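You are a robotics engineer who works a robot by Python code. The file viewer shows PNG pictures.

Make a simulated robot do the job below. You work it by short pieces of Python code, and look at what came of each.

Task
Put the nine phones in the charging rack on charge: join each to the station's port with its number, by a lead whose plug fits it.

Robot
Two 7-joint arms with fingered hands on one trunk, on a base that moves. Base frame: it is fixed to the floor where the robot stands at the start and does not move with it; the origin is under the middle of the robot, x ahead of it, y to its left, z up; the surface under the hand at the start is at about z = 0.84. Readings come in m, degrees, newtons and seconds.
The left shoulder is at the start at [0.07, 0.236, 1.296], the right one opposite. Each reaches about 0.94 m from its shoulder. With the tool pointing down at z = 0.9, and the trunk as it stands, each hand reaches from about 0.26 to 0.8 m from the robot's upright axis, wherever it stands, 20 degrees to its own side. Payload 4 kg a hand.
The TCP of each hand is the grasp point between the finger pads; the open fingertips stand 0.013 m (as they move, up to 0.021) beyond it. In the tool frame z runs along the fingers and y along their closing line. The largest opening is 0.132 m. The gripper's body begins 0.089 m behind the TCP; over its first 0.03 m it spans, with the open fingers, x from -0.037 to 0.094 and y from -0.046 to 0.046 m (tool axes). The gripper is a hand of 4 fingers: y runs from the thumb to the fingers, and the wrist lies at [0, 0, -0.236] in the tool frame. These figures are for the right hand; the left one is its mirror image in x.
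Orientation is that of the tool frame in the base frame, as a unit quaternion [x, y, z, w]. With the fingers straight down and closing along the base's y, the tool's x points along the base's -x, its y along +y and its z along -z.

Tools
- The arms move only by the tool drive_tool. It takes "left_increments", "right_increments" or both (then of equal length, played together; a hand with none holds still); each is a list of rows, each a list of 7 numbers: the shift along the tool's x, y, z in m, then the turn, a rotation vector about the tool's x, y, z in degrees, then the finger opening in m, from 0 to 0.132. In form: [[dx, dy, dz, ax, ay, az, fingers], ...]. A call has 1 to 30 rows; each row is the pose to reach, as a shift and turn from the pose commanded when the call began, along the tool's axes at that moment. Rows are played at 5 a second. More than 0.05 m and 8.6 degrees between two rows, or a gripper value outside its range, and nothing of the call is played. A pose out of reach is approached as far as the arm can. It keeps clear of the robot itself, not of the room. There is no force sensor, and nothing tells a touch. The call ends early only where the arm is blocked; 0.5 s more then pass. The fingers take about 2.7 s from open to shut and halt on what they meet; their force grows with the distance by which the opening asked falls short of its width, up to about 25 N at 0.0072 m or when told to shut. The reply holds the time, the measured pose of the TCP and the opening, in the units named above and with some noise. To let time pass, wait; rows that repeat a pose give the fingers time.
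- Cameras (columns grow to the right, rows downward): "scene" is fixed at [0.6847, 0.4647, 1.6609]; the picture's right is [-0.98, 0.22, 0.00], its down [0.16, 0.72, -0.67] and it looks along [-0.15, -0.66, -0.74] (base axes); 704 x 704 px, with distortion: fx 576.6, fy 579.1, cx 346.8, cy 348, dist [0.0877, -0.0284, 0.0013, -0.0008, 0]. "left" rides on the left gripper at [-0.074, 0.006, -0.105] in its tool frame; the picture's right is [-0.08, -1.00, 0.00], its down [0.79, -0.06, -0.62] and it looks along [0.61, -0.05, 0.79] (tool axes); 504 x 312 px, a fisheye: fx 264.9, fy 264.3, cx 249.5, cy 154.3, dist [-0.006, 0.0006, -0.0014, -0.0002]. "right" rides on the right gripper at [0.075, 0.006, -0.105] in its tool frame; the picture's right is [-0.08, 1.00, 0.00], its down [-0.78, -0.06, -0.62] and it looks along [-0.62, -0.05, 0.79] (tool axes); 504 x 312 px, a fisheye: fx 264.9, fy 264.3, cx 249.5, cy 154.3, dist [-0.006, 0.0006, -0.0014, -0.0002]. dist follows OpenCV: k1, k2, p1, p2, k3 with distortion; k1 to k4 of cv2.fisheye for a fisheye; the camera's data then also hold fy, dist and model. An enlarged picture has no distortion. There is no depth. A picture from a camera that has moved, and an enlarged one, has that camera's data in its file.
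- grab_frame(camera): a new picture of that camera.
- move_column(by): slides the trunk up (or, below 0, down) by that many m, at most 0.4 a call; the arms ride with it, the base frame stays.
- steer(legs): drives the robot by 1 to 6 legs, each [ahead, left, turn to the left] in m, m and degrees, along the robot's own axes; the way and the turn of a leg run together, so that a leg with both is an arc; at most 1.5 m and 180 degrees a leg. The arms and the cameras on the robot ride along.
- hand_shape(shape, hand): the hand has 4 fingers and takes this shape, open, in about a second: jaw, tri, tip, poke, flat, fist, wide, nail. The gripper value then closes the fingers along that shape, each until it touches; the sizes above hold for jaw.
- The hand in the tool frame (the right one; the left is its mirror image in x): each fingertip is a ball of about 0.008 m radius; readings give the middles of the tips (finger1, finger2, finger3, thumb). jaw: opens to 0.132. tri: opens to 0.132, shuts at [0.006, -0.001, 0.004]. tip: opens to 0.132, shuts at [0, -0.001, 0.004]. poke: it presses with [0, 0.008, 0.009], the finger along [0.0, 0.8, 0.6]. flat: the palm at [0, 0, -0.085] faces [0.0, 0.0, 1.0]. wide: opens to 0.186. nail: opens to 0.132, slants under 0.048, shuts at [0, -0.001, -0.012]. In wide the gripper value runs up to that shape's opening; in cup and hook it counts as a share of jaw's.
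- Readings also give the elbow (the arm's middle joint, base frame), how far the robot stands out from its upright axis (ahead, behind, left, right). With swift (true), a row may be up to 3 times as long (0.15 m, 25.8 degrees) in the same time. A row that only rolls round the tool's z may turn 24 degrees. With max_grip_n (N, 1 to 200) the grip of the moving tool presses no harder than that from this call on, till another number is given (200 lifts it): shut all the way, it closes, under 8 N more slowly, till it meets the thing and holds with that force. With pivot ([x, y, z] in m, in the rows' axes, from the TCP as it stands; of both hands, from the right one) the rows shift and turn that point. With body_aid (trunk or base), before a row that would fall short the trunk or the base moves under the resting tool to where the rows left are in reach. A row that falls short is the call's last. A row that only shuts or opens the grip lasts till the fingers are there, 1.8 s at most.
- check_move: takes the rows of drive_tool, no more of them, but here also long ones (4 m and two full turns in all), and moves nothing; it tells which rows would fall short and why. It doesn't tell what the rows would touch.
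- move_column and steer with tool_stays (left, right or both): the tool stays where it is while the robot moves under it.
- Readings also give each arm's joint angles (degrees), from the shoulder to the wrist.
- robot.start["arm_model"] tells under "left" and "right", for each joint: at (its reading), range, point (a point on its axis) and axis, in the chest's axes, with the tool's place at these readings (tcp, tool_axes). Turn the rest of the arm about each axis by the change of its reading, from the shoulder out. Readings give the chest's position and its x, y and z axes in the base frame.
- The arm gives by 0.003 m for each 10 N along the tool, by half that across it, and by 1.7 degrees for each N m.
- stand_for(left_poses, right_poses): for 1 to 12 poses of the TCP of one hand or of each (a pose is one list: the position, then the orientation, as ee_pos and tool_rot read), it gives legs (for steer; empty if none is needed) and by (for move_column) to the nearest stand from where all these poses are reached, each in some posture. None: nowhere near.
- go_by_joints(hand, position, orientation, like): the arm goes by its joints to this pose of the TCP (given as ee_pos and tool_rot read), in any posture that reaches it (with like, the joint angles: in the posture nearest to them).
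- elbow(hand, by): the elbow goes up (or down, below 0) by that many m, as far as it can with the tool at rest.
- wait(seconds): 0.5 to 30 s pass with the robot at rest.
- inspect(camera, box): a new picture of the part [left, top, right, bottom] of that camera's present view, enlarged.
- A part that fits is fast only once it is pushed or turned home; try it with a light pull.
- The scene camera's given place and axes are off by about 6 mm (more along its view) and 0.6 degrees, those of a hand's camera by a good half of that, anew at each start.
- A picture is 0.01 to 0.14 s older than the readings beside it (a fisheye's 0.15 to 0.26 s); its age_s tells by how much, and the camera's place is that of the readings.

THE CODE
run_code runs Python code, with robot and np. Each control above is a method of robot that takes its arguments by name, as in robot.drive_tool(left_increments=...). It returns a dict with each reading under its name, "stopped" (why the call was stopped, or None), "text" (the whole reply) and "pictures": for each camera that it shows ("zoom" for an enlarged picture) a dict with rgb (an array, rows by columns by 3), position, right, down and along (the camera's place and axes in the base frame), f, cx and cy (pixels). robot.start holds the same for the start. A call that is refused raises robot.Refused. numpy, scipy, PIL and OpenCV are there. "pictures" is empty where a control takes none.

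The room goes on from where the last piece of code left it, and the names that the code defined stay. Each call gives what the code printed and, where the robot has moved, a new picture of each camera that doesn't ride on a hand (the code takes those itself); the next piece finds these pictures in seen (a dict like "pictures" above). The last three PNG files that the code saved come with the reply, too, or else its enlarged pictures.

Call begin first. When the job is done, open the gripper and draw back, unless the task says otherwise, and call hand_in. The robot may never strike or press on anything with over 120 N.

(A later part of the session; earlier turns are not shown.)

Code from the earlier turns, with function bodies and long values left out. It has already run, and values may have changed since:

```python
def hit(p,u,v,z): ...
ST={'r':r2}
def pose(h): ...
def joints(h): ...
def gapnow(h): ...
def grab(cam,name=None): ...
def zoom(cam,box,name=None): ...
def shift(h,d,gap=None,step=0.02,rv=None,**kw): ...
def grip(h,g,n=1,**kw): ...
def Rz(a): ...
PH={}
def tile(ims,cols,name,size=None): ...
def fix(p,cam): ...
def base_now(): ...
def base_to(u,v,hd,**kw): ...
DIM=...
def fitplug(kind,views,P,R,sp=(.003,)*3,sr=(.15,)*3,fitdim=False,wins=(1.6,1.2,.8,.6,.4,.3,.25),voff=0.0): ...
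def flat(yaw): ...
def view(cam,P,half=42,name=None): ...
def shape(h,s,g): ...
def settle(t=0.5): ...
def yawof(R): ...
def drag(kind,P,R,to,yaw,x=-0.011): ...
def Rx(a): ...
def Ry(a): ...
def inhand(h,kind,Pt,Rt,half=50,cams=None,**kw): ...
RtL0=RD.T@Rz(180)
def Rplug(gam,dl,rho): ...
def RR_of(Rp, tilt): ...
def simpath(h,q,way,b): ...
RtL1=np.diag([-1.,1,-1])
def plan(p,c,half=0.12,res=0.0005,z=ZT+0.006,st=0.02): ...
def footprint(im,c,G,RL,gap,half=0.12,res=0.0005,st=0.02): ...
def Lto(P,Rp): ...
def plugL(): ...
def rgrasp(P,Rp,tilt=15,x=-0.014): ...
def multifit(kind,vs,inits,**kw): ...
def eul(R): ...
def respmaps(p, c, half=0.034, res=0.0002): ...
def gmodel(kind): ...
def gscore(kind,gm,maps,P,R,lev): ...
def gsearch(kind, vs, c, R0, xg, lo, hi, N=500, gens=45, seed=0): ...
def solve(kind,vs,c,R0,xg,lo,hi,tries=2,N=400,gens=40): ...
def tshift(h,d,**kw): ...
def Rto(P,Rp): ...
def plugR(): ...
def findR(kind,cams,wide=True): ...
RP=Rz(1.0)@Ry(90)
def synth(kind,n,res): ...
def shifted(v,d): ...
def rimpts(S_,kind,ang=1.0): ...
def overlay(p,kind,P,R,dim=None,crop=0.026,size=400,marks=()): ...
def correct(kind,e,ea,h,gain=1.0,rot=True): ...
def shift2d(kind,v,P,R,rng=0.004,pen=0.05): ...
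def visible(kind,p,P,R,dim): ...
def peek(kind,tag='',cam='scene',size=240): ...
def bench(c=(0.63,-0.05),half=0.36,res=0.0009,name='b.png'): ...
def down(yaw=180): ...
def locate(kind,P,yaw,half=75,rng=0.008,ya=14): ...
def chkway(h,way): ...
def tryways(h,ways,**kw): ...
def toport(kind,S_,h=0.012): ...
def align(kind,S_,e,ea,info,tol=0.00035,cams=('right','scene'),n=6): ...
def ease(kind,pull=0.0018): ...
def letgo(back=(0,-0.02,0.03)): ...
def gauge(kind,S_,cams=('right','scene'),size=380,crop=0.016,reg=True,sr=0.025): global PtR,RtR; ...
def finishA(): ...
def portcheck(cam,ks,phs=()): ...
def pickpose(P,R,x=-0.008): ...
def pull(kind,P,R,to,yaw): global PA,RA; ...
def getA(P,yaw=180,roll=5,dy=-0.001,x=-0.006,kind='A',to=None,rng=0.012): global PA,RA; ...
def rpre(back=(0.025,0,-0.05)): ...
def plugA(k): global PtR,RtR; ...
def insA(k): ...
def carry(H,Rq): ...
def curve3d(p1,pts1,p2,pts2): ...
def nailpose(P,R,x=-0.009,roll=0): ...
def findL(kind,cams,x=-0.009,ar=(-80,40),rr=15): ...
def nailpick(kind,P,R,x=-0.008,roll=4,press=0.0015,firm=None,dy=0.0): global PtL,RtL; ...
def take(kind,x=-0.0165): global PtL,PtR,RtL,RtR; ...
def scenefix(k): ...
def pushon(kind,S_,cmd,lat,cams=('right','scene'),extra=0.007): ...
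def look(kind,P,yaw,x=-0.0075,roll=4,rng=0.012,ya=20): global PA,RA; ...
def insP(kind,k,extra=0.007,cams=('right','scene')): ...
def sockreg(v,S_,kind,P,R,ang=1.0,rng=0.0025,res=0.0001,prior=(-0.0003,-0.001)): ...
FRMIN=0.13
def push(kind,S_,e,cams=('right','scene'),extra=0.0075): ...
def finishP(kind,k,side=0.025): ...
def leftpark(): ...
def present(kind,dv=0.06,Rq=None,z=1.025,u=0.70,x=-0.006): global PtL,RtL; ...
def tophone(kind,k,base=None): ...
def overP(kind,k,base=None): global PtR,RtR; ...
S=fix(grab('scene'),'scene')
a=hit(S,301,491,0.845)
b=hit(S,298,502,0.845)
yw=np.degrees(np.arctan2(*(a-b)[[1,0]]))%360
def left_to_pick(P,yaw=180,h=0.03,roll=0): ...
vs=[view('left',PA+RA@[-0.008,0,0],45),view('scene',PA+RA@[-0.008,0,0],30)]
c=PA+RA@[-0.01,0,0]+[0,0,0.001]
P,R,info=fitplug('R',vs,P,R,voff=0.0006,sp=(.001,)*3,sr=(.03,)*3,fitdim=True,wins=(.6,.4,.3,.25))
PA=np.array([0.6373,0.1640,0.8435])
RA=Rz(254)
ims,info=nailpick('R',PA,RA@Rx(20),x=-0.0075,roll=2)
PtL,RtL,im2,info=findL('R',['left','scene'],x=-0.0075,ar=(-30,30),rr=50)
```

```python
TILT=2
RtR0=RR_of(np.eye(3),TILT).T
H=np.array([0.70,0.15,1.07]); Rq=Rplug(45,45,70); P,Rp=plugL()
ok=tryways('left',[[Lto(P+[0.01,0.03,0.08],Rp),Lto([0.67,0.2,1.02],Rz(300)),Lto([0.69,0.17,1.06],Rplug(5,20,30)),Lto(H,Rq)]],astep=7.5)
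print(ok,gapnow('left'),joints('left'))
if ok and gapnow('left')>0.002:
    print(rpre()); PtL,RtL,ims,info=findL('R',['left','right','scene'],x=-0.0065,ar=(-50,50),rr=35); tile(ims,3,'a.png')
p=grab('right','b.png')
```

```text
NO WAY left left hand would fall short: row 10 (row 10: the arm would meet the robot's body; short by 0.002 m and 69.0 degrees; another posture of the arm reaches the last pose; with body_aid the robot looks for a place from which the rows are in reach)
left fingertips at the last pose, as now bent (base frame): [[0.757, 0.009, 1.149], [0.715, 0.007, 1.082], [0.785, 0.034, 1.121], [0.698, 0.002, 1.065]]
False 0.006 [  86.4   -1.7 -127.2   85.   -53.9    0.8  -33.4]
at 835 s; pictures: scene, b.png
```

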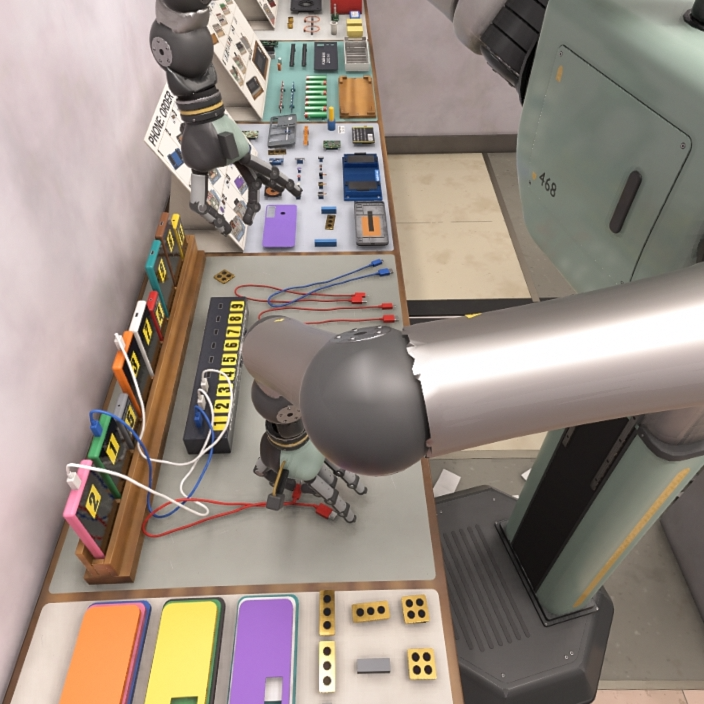

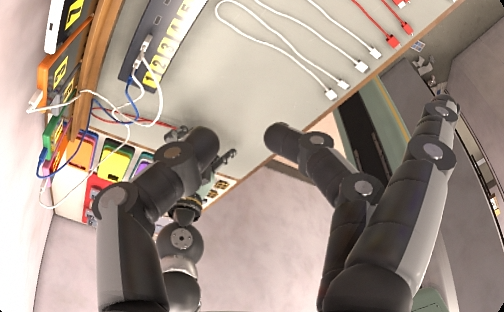

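```python
P,Rp=plugL(); ways=[]
for H in (np.array([0.71,0.14,1.06]),np.array([0.73,0.12,1.05])):
  for Rq in (Rplug(45,45,70),Rplug(35,50,60)):
    ways.append([Lto(P+[0.01,0.03,0.08],Rp),Lto([0.67,0.2,0.99],Rz(300)),Lto([0.70,0.17,1.0],Rz(345)),Lto([0.71,0.15,1.03],Rplug(15,20,35)),Lto(H,Rq)])
for w in ways: print(chkway('left',w)[1][:150])
ok=tryways('left',ways,astep=7.5)
print(ok,gapnow('left'),joints('left'))
if ok and gapnow('left')>0.002:
    print(rpre()); PtL,RtL,ims,info=findL('R',['left','right','scene'],x=-0.0065,ar=(-50,50),rr=35); tile(ims,3,'a.png')
p=grab('right','b.png')
```

```text
left hand would fall short: row 11 (row 11: joint 2, 3 at its end (1 is at the shoulder); short by 0.001 m and 50.0 degrees; another posture of the ar
left hand would fall short: row 10 (row 10: joint 3, 7 at its end (1 is at the shoulder); short by 0.003 m and 67.0 degrees; another posture of the ar
left hand would fall short: row 11 (row 11: joint 3 at its end (1 is at the shoulder); short by 0.002 m and 52.0 degrees; another posture of the arm r
left hand would fall short: row 10 (row 10: joint 3, 7 at its end (1 is at the shoulder); short by 0.003 m and 63.0 degrees; another posture of the ar
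NO WAY left left hand would fall short: row 10 (row 10: joint 3, 7 at its end (1 is at the shoulder); short by 0.003 m and 63.0 degrees; another posture of the arm reaches the last pose; with body_aid the robot looks for a place from which the rows are in reach)
left fingertips at the last pose, as now bent (base frame): [[0.791, -0.046, 1.123], [0.742, -0.03, 1.062], [0.821, -0.029, 1.093], [0.723, -0.029, 1
False 0.006 [  86.4   -1.7 -127.2   85.   -53.9    0.8  -33.4]
at 835 s; pictures: scene, b.png
```

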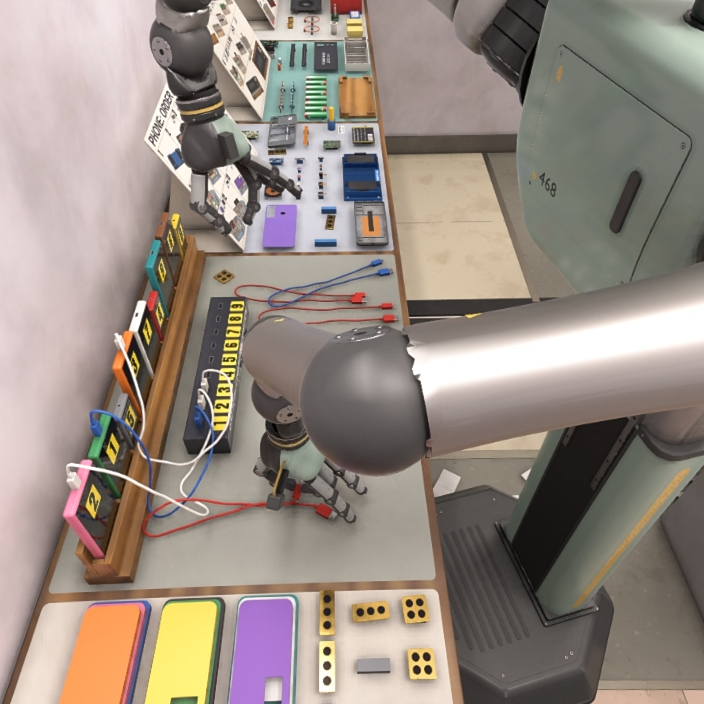

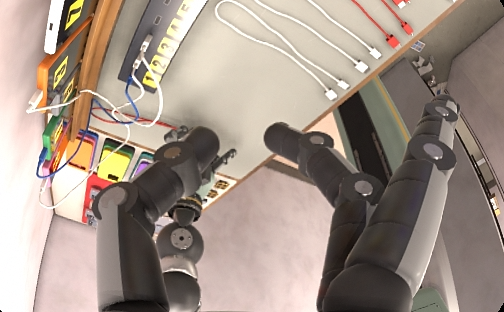

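```python
ok=tryways('left',[ways[0][:3]],astep=7.5); print(ok,joints('left'),gapnow('left'))
ok=ok and tryways('left',[w[3:] for w in ways],astep=7.5)
print(ok,gapnow('left'),joints('left'))
if ok and gapnow('left')>0.002:
    print(rpre()); PtL,RtL,ims,info=findL('R',['left','right','scene'],x=-0.0065,ar=(-50,50),rr=35); tile(ims,3,'a.png')
p=grab('right','b.png')
```

```text
True [  86.3   15.3 -101.1   88.7  -65.6    4.8   44.1] 0.006
True 0.006 [ 26.3  41.2 -64.7 110.7  -2.4   0.   86.4]
True
in left [ 6.4  0.  -1. ] [11.7 -0.6 -0.9] score 25.3 134 0.87 gap 0.006
at 847 s; pictures: scene, a.png, b.png
```

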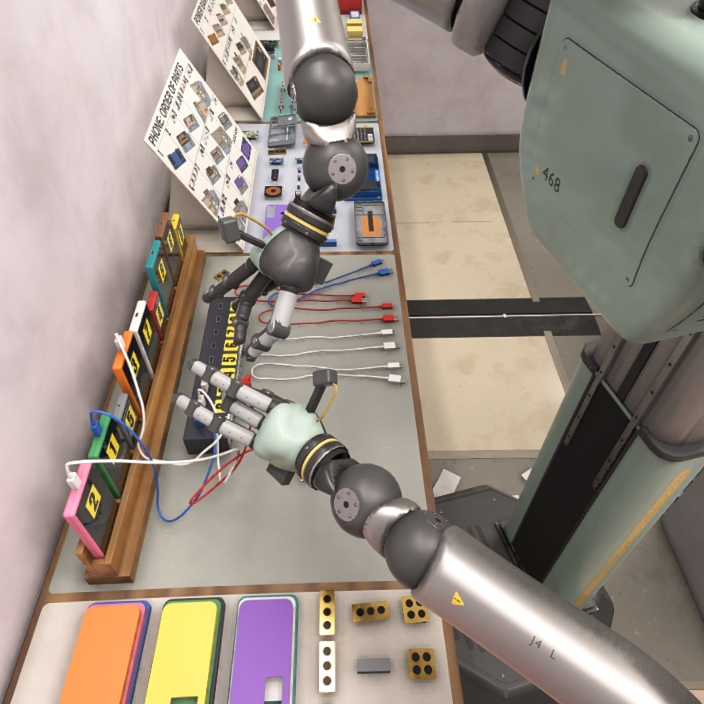

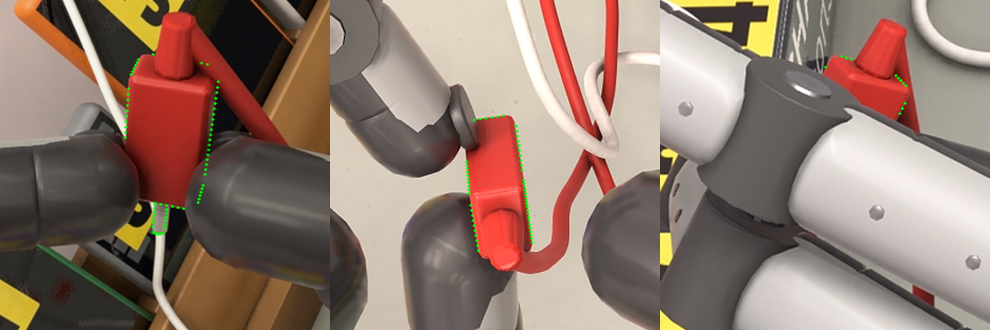

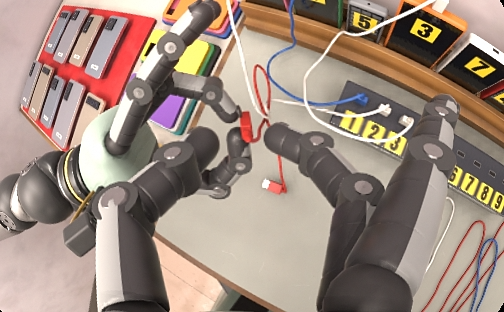

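```python
ST['floor']=None; ims=take('R',-0.0172); kind='R'; S_=PH[5]
if ST['took']:
    shift('left',[-0.03,0.1,0.02],step=0.035); P,Rp=plugR(); zt=1.075
    ok=tryways('right',[[Rto([0.74,0.13,1.07],Rplug(26,62,35)),Rto([0.78,0.11,zt],RP),Rto([0.84,0.10,zt],RP)]],step=0.025,astep=7); print(ok,joints('right'))
    PtR,RtR,im,info=findR('R',['right','scene'],wide=False); ims+=im
tile(ims,3,'a.png',(260,260)); p=grab('right','b.png'); z=zoom('scene',[50,330,350,570],'c.png')
```

```text
take err [ 1.7  0.2 -0.2]
right gap 0.0038 0.0039
in right [ 0.6  1.5 21.2] [3.  1.1 1.6] score 14.7 105 0.83 [[0.3, -0.3, -0.3], [-0.1, -1.2, 1.1], [-0.7, 0.1, -0.2]]
True [ 106.1   17.8 -117.4   74.9  -71.7   19.7  -21.8]
in right [ 0.7 -0.8 21. ] [ 0.8 -2.6 -0.3] score 8.9 62 0.92 [[-0.3, -0.2, -0.2], [0.7, 0.3, 0.0]]
at 865 s; pictures: scene, a.png, b.png, c.png
```

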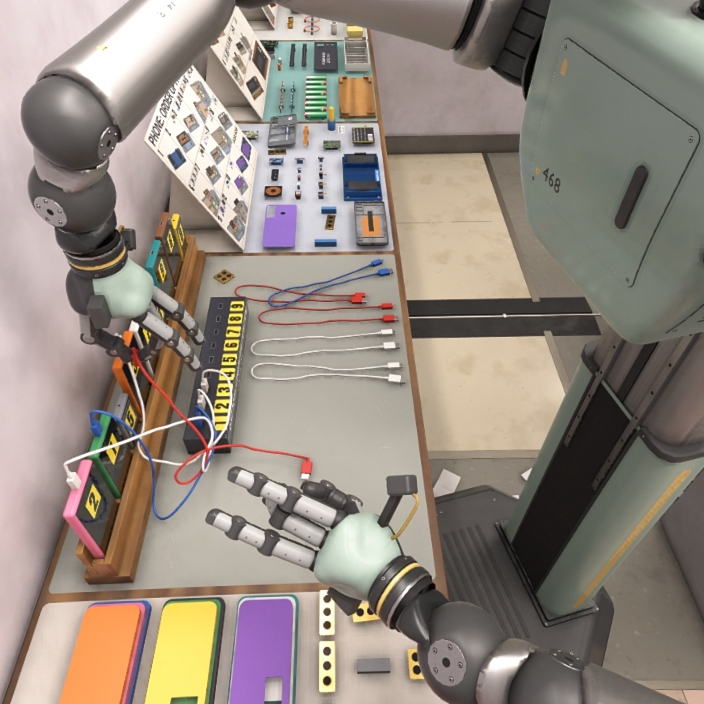

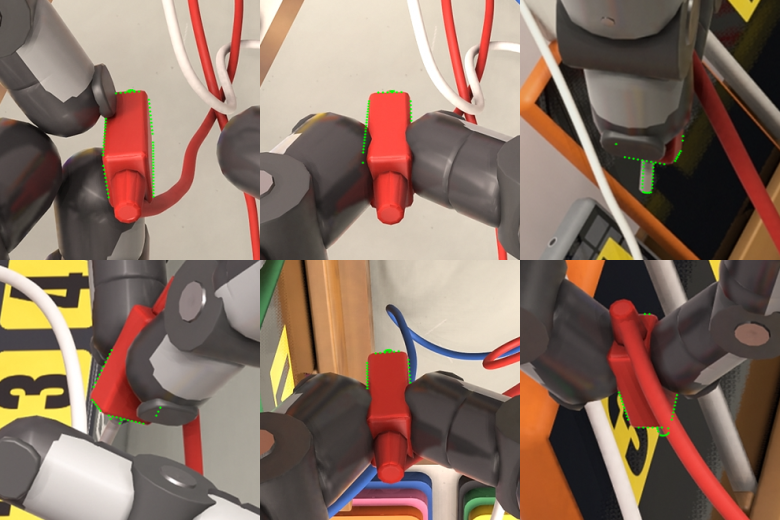

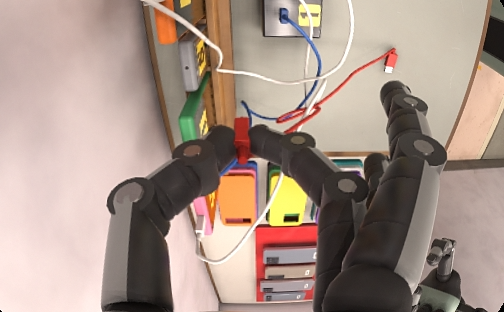

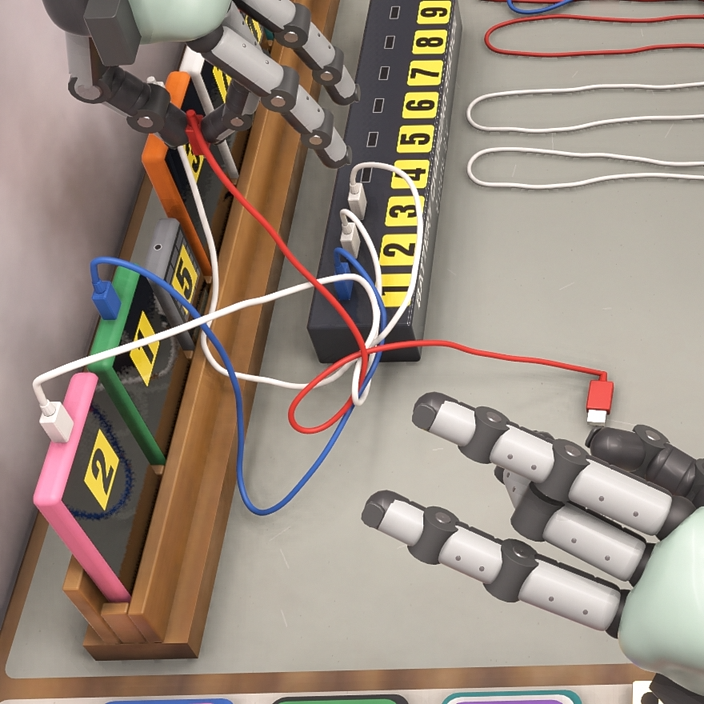

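```python
scenefix(5)
ok=tryways('right',[[Rto([S_[0],S_[1],1.06],RP),Rto(S_+[0,0,0.0082+0.008],RP)]],step=0.012); ST['floor']=S_[2]; print(ok,joints('right'))
e,ea,info=gauge('R',S_,size=420); tile(ST['ims'],2,'a.png'); p=grab('right','b.png')
```

```text
scene socket 5 [-0.05 -0.    0.  ] 0.98
True [  95.1    8.1 -124.7   46.7  -67.    29.7  -34.2]
tip [2.12 0.98 8.93] ang [ 0.  -1.   0.3] inl 0.93 miss 0.51 r:0.98/1.00/[-0.7 -0.9]
at 868 s; pictures: scene, a.png, b.png
```

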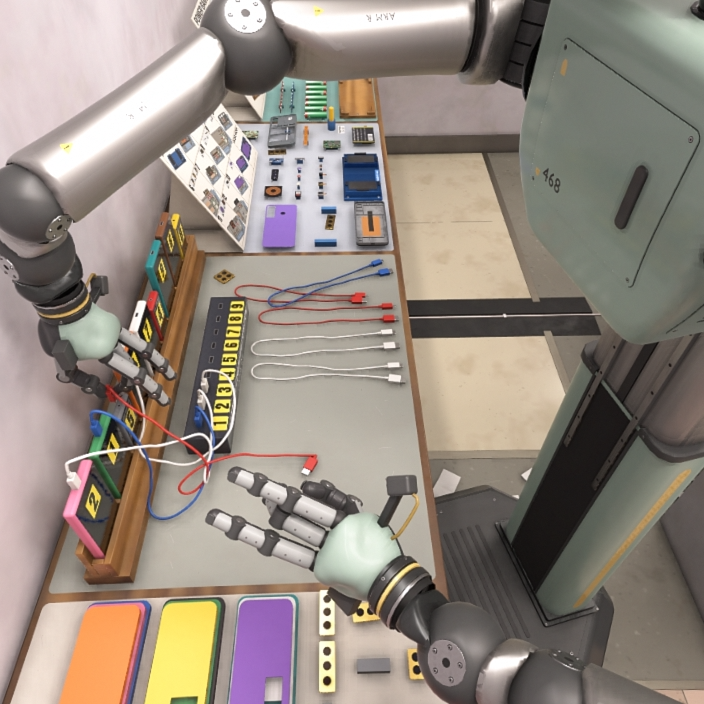

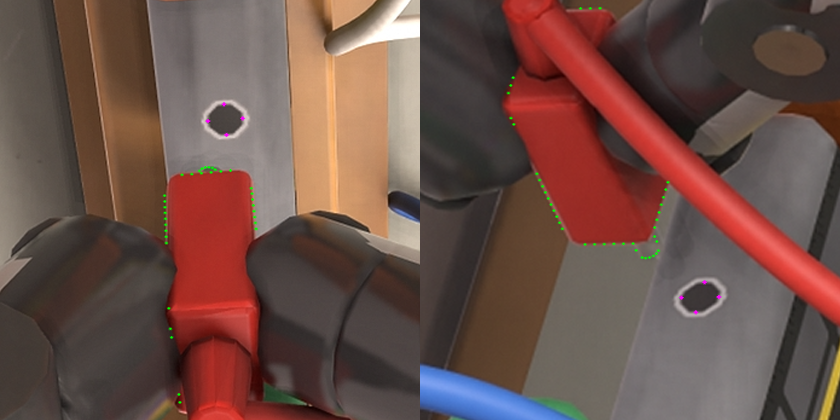

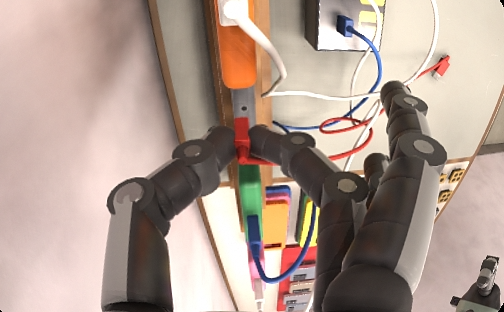

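```python
import inspect as _i
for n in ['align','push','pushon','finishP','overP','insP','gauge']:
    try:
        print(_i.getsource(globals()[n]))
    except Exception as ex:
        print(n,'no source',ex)
```

```text
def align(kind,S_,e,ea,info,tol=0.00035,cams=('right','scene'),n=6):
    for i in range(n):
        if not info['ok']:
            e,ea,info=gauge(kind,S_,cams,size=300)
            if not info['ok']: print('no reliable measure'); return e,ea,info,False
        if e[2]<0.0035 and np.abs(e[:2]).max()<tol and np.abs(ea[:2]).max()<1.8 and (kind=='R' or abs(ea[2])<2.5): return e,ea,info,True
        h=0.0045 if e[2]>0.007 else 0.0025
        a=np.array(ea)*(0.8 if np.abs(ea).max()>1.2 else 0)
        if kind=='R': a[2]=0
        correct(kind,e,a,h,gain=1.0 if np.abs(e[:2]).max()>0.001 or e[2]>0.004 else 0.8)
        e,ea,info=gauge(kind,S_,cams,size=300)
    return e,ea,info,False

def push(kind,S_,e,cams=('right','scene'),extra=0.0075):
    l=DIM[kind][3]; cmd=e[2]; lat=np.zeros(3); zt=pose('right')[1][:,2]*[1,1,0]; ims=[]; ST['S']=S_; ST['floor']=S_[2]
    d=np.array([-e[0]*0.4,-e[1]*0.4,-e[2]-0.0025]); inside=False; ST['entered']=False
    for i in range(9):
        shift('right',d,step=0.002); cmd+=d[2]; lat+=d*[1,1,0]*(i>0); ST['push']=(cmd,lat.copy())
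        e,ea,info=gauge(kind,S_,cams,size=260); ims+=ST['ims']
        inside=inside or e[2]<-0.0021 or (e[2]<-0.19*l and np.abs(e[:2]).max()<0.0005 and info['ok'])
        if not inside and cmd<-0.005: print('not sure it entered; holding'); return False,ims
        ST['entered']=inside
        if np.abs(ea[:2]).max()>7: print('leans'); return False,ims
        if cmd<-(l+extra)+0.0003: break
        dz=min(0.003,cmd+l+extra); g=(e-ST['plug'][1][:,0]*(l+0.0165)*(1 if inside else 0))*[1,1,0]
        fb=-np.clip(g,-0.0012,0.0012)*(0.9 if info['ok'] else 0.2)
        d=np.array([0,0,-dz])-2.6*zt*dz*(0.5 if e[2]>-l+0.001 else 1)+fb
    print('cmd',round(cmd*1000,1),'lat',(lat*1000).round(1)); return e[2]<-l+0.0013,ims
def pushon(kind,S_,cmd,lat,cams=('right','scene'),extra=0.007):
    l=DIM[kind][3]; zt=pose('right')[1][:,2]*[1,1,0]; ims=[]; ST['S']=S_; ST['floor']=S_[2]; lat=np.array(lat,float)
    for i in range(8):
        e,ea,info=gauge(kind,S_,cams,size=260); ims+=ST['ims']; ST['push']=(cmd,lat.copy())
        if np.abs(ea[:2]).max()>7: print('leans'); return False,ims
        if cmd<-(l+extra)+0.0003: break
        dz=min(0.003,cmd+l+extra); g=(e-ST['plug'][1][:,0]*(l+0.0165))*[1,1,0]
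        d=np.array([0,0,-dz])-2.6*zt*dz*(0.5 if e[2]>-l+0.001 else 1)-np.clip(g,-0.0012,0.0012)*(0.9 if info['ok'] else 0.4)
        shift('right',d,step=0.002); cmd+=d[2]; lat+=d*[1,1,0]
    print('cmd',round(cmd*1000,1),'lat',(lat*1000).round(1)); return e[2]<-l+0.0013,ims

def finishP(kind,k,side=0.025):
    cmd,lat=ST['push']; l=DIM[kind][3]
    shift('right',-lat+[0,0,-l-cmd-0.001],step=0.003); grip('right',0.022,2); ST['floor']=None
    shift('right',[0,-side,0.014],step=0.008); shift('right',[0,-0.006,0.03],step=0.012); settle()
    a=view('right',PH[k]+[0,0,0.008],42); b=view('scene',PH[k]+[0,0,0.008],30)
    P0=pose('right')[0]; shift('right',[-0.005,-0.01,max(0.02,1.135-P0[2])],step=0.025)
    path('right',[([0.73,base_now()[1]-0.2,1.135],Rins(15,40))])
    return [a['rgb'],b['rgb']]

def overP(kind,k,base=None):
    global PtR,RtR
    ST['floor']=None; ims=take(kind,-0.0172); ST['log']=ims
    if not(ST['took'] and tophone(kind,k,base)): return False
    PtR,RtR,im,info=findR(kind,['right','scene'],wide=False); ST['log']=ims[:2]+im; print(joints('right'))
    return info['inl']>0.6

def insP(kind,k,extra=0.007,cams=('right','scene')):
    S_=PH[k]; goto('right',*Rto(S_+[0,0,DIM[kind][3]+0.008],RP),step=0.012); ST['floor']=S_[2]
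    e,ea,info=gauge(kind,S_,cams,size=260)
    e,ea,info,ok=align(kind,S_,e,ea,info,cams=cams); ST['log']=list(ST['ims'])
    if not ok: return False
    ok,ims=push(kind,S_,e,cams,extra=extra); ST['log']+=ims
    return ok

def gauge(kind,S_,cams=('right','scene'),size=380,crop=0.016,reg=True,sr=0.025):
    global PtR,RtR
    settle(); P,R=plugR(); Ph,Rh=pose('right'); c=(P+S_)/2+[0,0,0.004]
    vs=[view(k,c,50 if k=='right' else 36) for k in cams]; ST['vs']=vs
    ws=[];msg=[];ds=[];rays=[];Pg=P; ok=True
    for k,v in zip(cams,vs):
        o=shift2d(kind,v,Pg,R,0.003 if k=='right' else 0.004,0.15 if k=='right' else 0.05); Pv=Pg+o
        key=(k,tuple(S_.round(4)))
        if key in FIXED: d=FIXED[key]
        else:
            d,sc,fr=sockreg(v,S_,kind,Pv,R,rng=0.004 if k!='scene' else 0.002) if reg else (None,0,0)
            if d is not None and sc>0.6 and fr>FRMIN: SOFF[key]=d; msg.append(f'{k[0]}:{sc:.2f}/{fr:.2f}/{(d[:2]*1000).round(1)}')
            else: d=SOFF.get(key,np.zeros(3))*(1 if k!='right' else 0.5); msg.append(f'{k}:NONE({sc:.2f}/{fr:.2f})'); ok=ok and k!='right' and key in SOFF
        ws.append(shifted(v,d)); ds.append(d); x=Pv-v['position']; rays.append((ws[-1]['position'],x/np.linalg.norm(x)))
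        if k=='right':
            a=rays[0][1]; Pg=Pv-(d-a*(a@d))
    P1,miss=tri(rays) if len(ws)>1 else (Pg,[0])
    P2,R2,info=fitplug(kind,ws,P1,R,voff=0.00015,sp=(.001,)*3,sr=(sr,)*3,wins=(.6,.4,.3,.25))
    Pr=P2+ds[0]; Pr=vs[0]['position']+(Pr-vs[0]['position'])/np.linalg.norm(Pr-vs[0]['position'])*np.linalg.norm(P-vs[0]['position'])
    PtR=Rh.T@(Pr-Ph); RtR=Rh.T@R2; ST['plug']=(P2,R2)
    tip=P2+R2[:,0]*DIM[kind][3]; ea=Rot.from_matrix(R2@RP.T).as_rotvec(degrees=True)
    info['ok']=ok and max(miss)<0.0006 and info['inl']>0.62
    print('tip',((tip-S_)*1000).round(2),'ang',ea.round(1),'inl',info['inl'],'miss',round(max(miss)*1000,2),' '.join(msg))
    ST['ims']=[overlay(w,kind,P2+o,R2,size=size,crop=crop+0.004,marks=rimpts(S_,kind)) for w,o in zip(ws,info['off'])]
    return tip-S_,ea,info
at 868 s; pictures: none, as the robot has not moved
```

```python
e,ea,info=gauge('R',PH[5],size=300)
e,ea,info,ok=align('R',PH[5],e,ea,info); print(ok)
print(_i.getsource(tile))
tile(ST['ims'],'a.png')
```

```text
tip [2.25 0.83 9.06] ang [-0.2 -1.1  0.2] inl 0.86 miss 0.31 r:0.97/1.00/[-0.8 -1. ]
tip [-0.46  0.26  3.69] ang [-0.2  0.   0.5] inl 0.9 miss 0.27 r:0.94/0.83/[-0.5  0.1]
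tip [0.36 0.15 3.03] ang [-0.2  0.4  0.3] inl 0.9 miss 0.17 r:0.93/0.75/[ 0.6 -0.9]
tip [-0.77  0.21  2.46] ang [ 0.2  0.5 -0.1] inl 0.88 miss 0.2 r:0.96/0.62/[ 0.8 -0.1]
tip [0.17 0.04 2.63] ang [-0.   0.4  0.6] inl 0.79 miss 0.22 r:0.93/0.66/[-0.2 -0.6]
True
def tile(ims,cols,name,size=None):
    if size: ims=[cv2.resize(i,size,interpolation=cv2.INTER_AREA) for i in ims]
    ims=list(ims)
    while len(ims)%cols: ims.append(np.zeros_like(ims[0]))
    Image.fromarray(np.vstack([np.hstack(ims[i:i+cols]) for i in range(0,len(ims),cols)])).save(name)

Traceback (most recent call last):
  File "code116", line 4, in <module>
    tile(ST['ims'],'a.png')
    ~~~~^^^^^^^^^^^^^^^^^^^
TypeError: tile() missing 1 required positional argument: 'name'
at 873 s; pictures: scene, 1508_zoom.png, 1511_zoom.png, 1512_zoom.png
```

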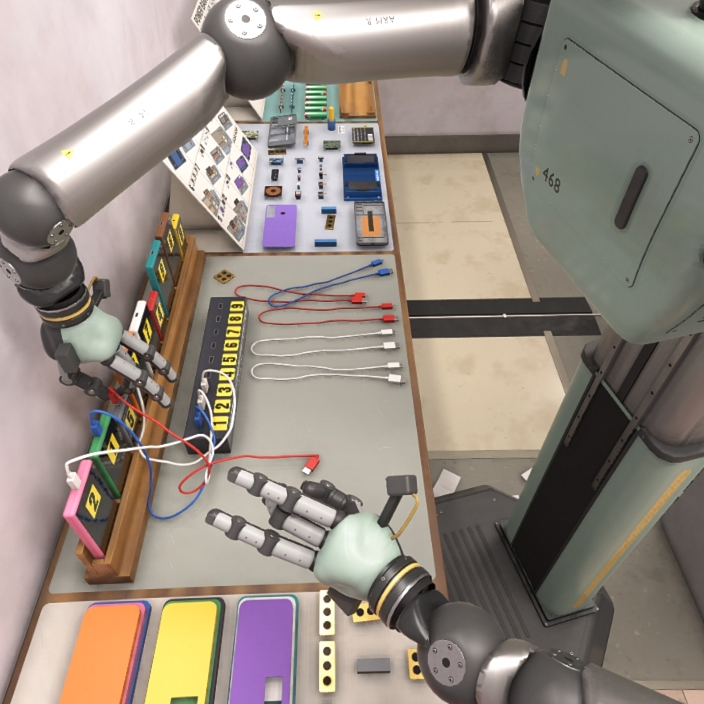

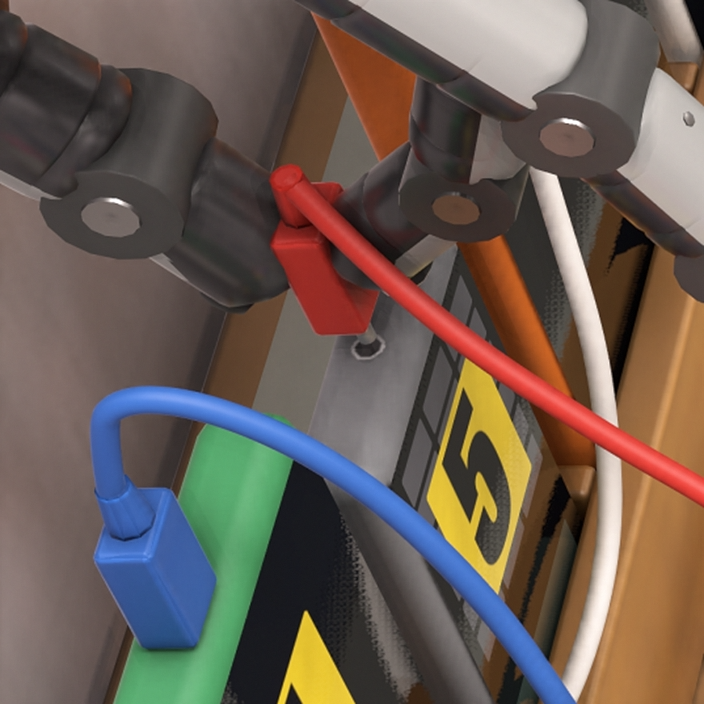

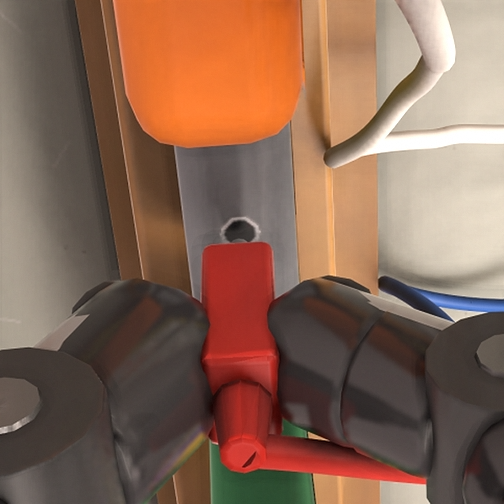

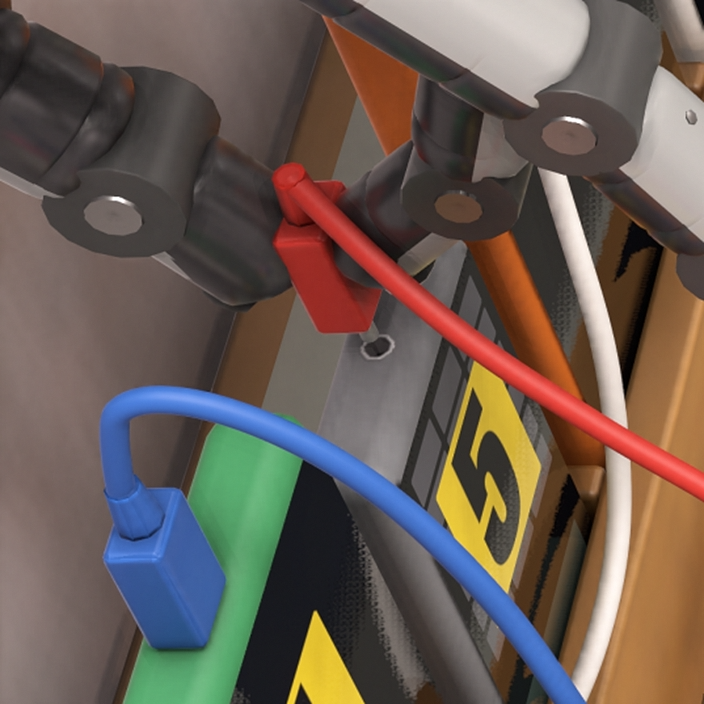

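```python
print(DIM)
ok,ims=push('R',PH[5],e,extra=0.007); print(ok)
tile(ims,6,'a.png')
```

```text
{'A': array([0.022 , 0.016 , 0.008 , 0.0088, 0.0116, 0.0045]), 'M': array([0.022 , 0.012 , 0.008 , 0.0055, 0.0066, 0.0017]), 'C': array([0.022 , 0.012 , 0.008 , 0.0065, 0.0083, 0.0024]), 'R': array([0.022 , 0.012 , 0.008 , 0.0082, 0.002 , 0.002 ])}
tip [ 0.19  0.02 -1.54] ang [-1.  -0.2  0.7] inl 0.78 miss 0.06 r:0.76/0.33/[-0.6 -1.5]
tip [ 0.01  0.16 -2.55] ang [-1.5 -0.7  1.7] inl 0.87 miss 0.07 right:NONE(0.59/0.55)
tip [-1.05  1.05 -2.2 ] ang [-1.6  0.4 -0.7] inl 0.91 miss 0.79 r:0.82/0.19/[ 2.2 -1.9]
tip [ 0.14  1.12 -6.68] ang [-0.9  2.9 -1.2] inl 0.37 miss 1.69 r:0.73/0.21/[-3.  -3.8]
tip [ 0.72  0.46 -7.45] ang [-1.2  2.6 -1.2] inl 0.54 miss 1.35 right:NONE(0.57/0.19)
tip [-2.71 -0.23 -8.02] ang [-1.7  4.  -2.1] inl 0.71 miss 1.05 r:0.75/0.14/[ 3.5 -1. ]
cmd -15.2 lat [ 0.5 -1.5  0. ]
True
at 880 s; pictures: scene, a.png
```

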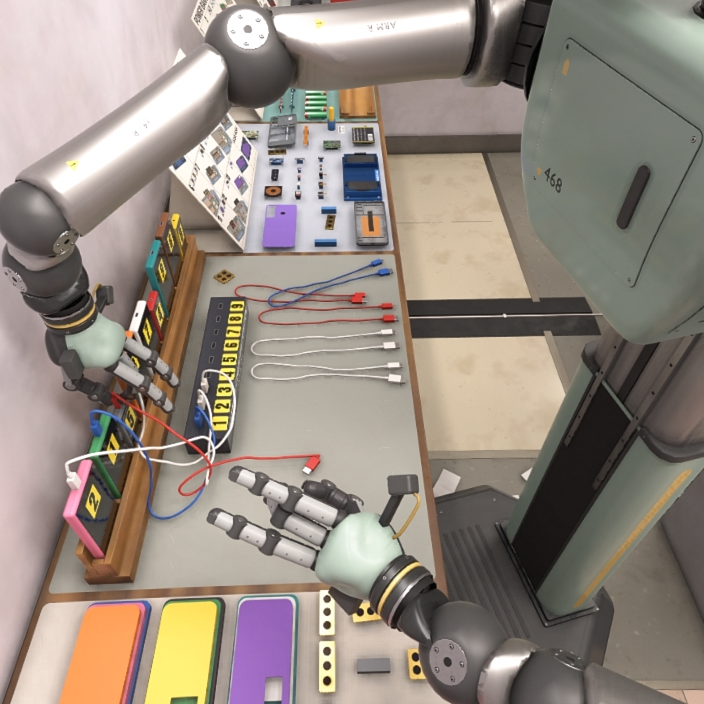

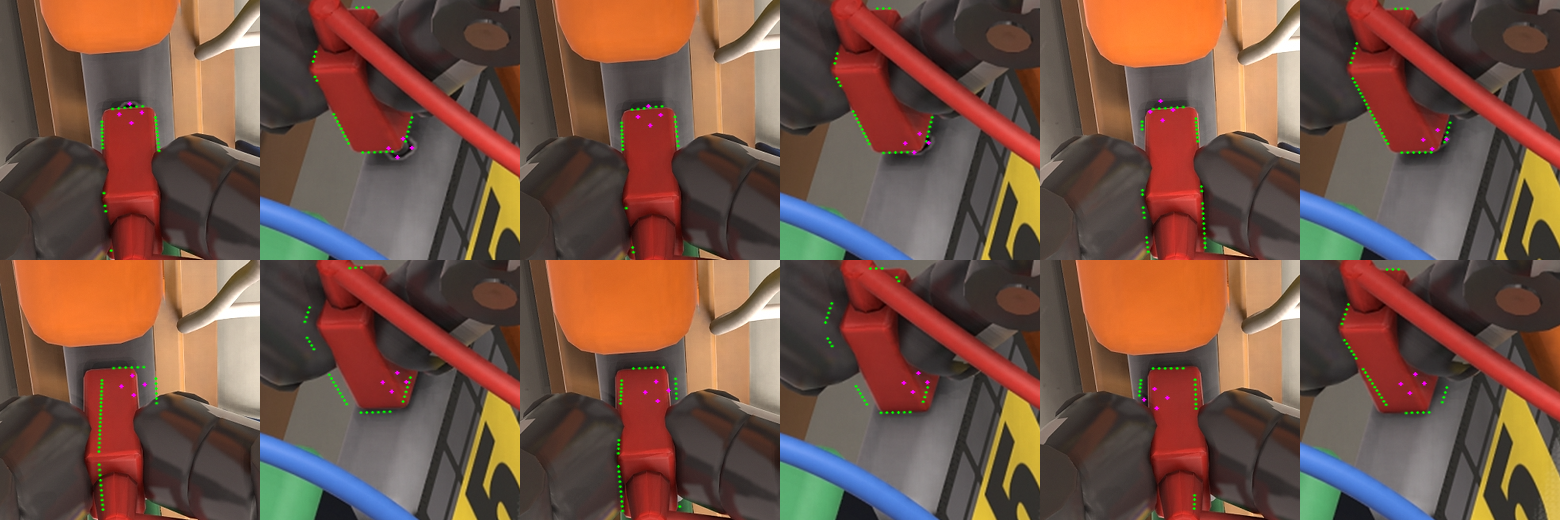

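```python
print(FRMIN)
cmd,lat=ST['push']; l=DIM['R'][3]
shift('right',-lat+[0,0,-l-cmd-0.001],step=0.003); grip('right',0.022,2); ST['floor']=None
settle()
a=view('right',PH[5]+[0,0,0.008],50); b=view('scene',PH[5]+[0,0,0.008],40)
tile([a['rgb'],b['rgb']],2,'a.png',size=(600,600))
print(pose('right')[0])
```

```text
0.13
[0.8951 0.0976 0.9995]
at 882 s; pictures: scene, a.png
```

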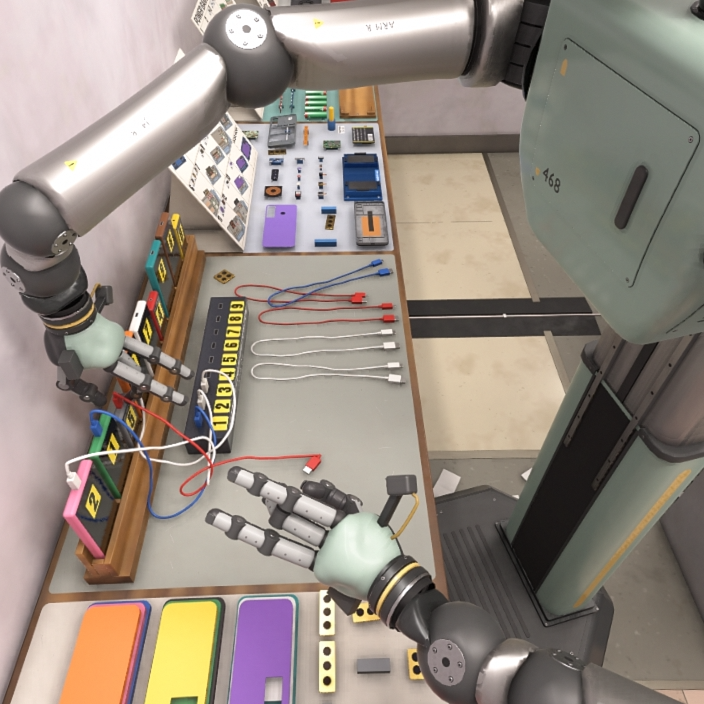

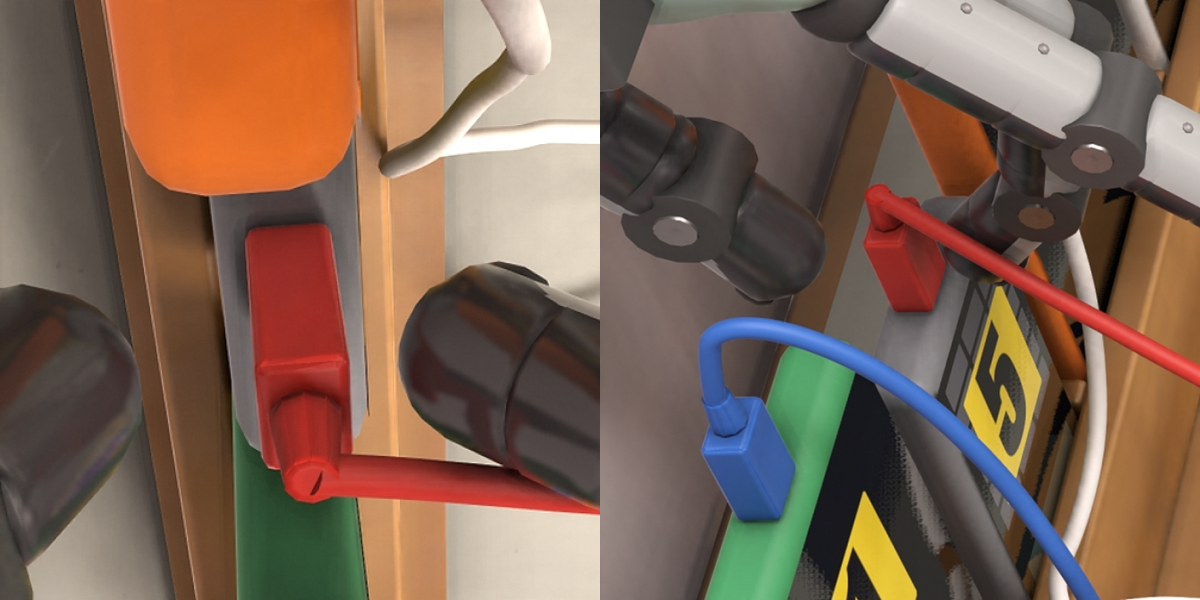

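```python
shift('right',[0,-0.005,0.012],step=0.006); shift('right',[0,-0.008,0.03],step=0.01); settle()
a=view('right',PH[5]+[0,0,0.008],42); b=view('scene',PH[5]+[0,0,0.008],60)
tile([a['rgb'],b['rgb']],2,'a.png',size=(600,600))
```

```text
at 885 s; pictures: scene, a.png
```

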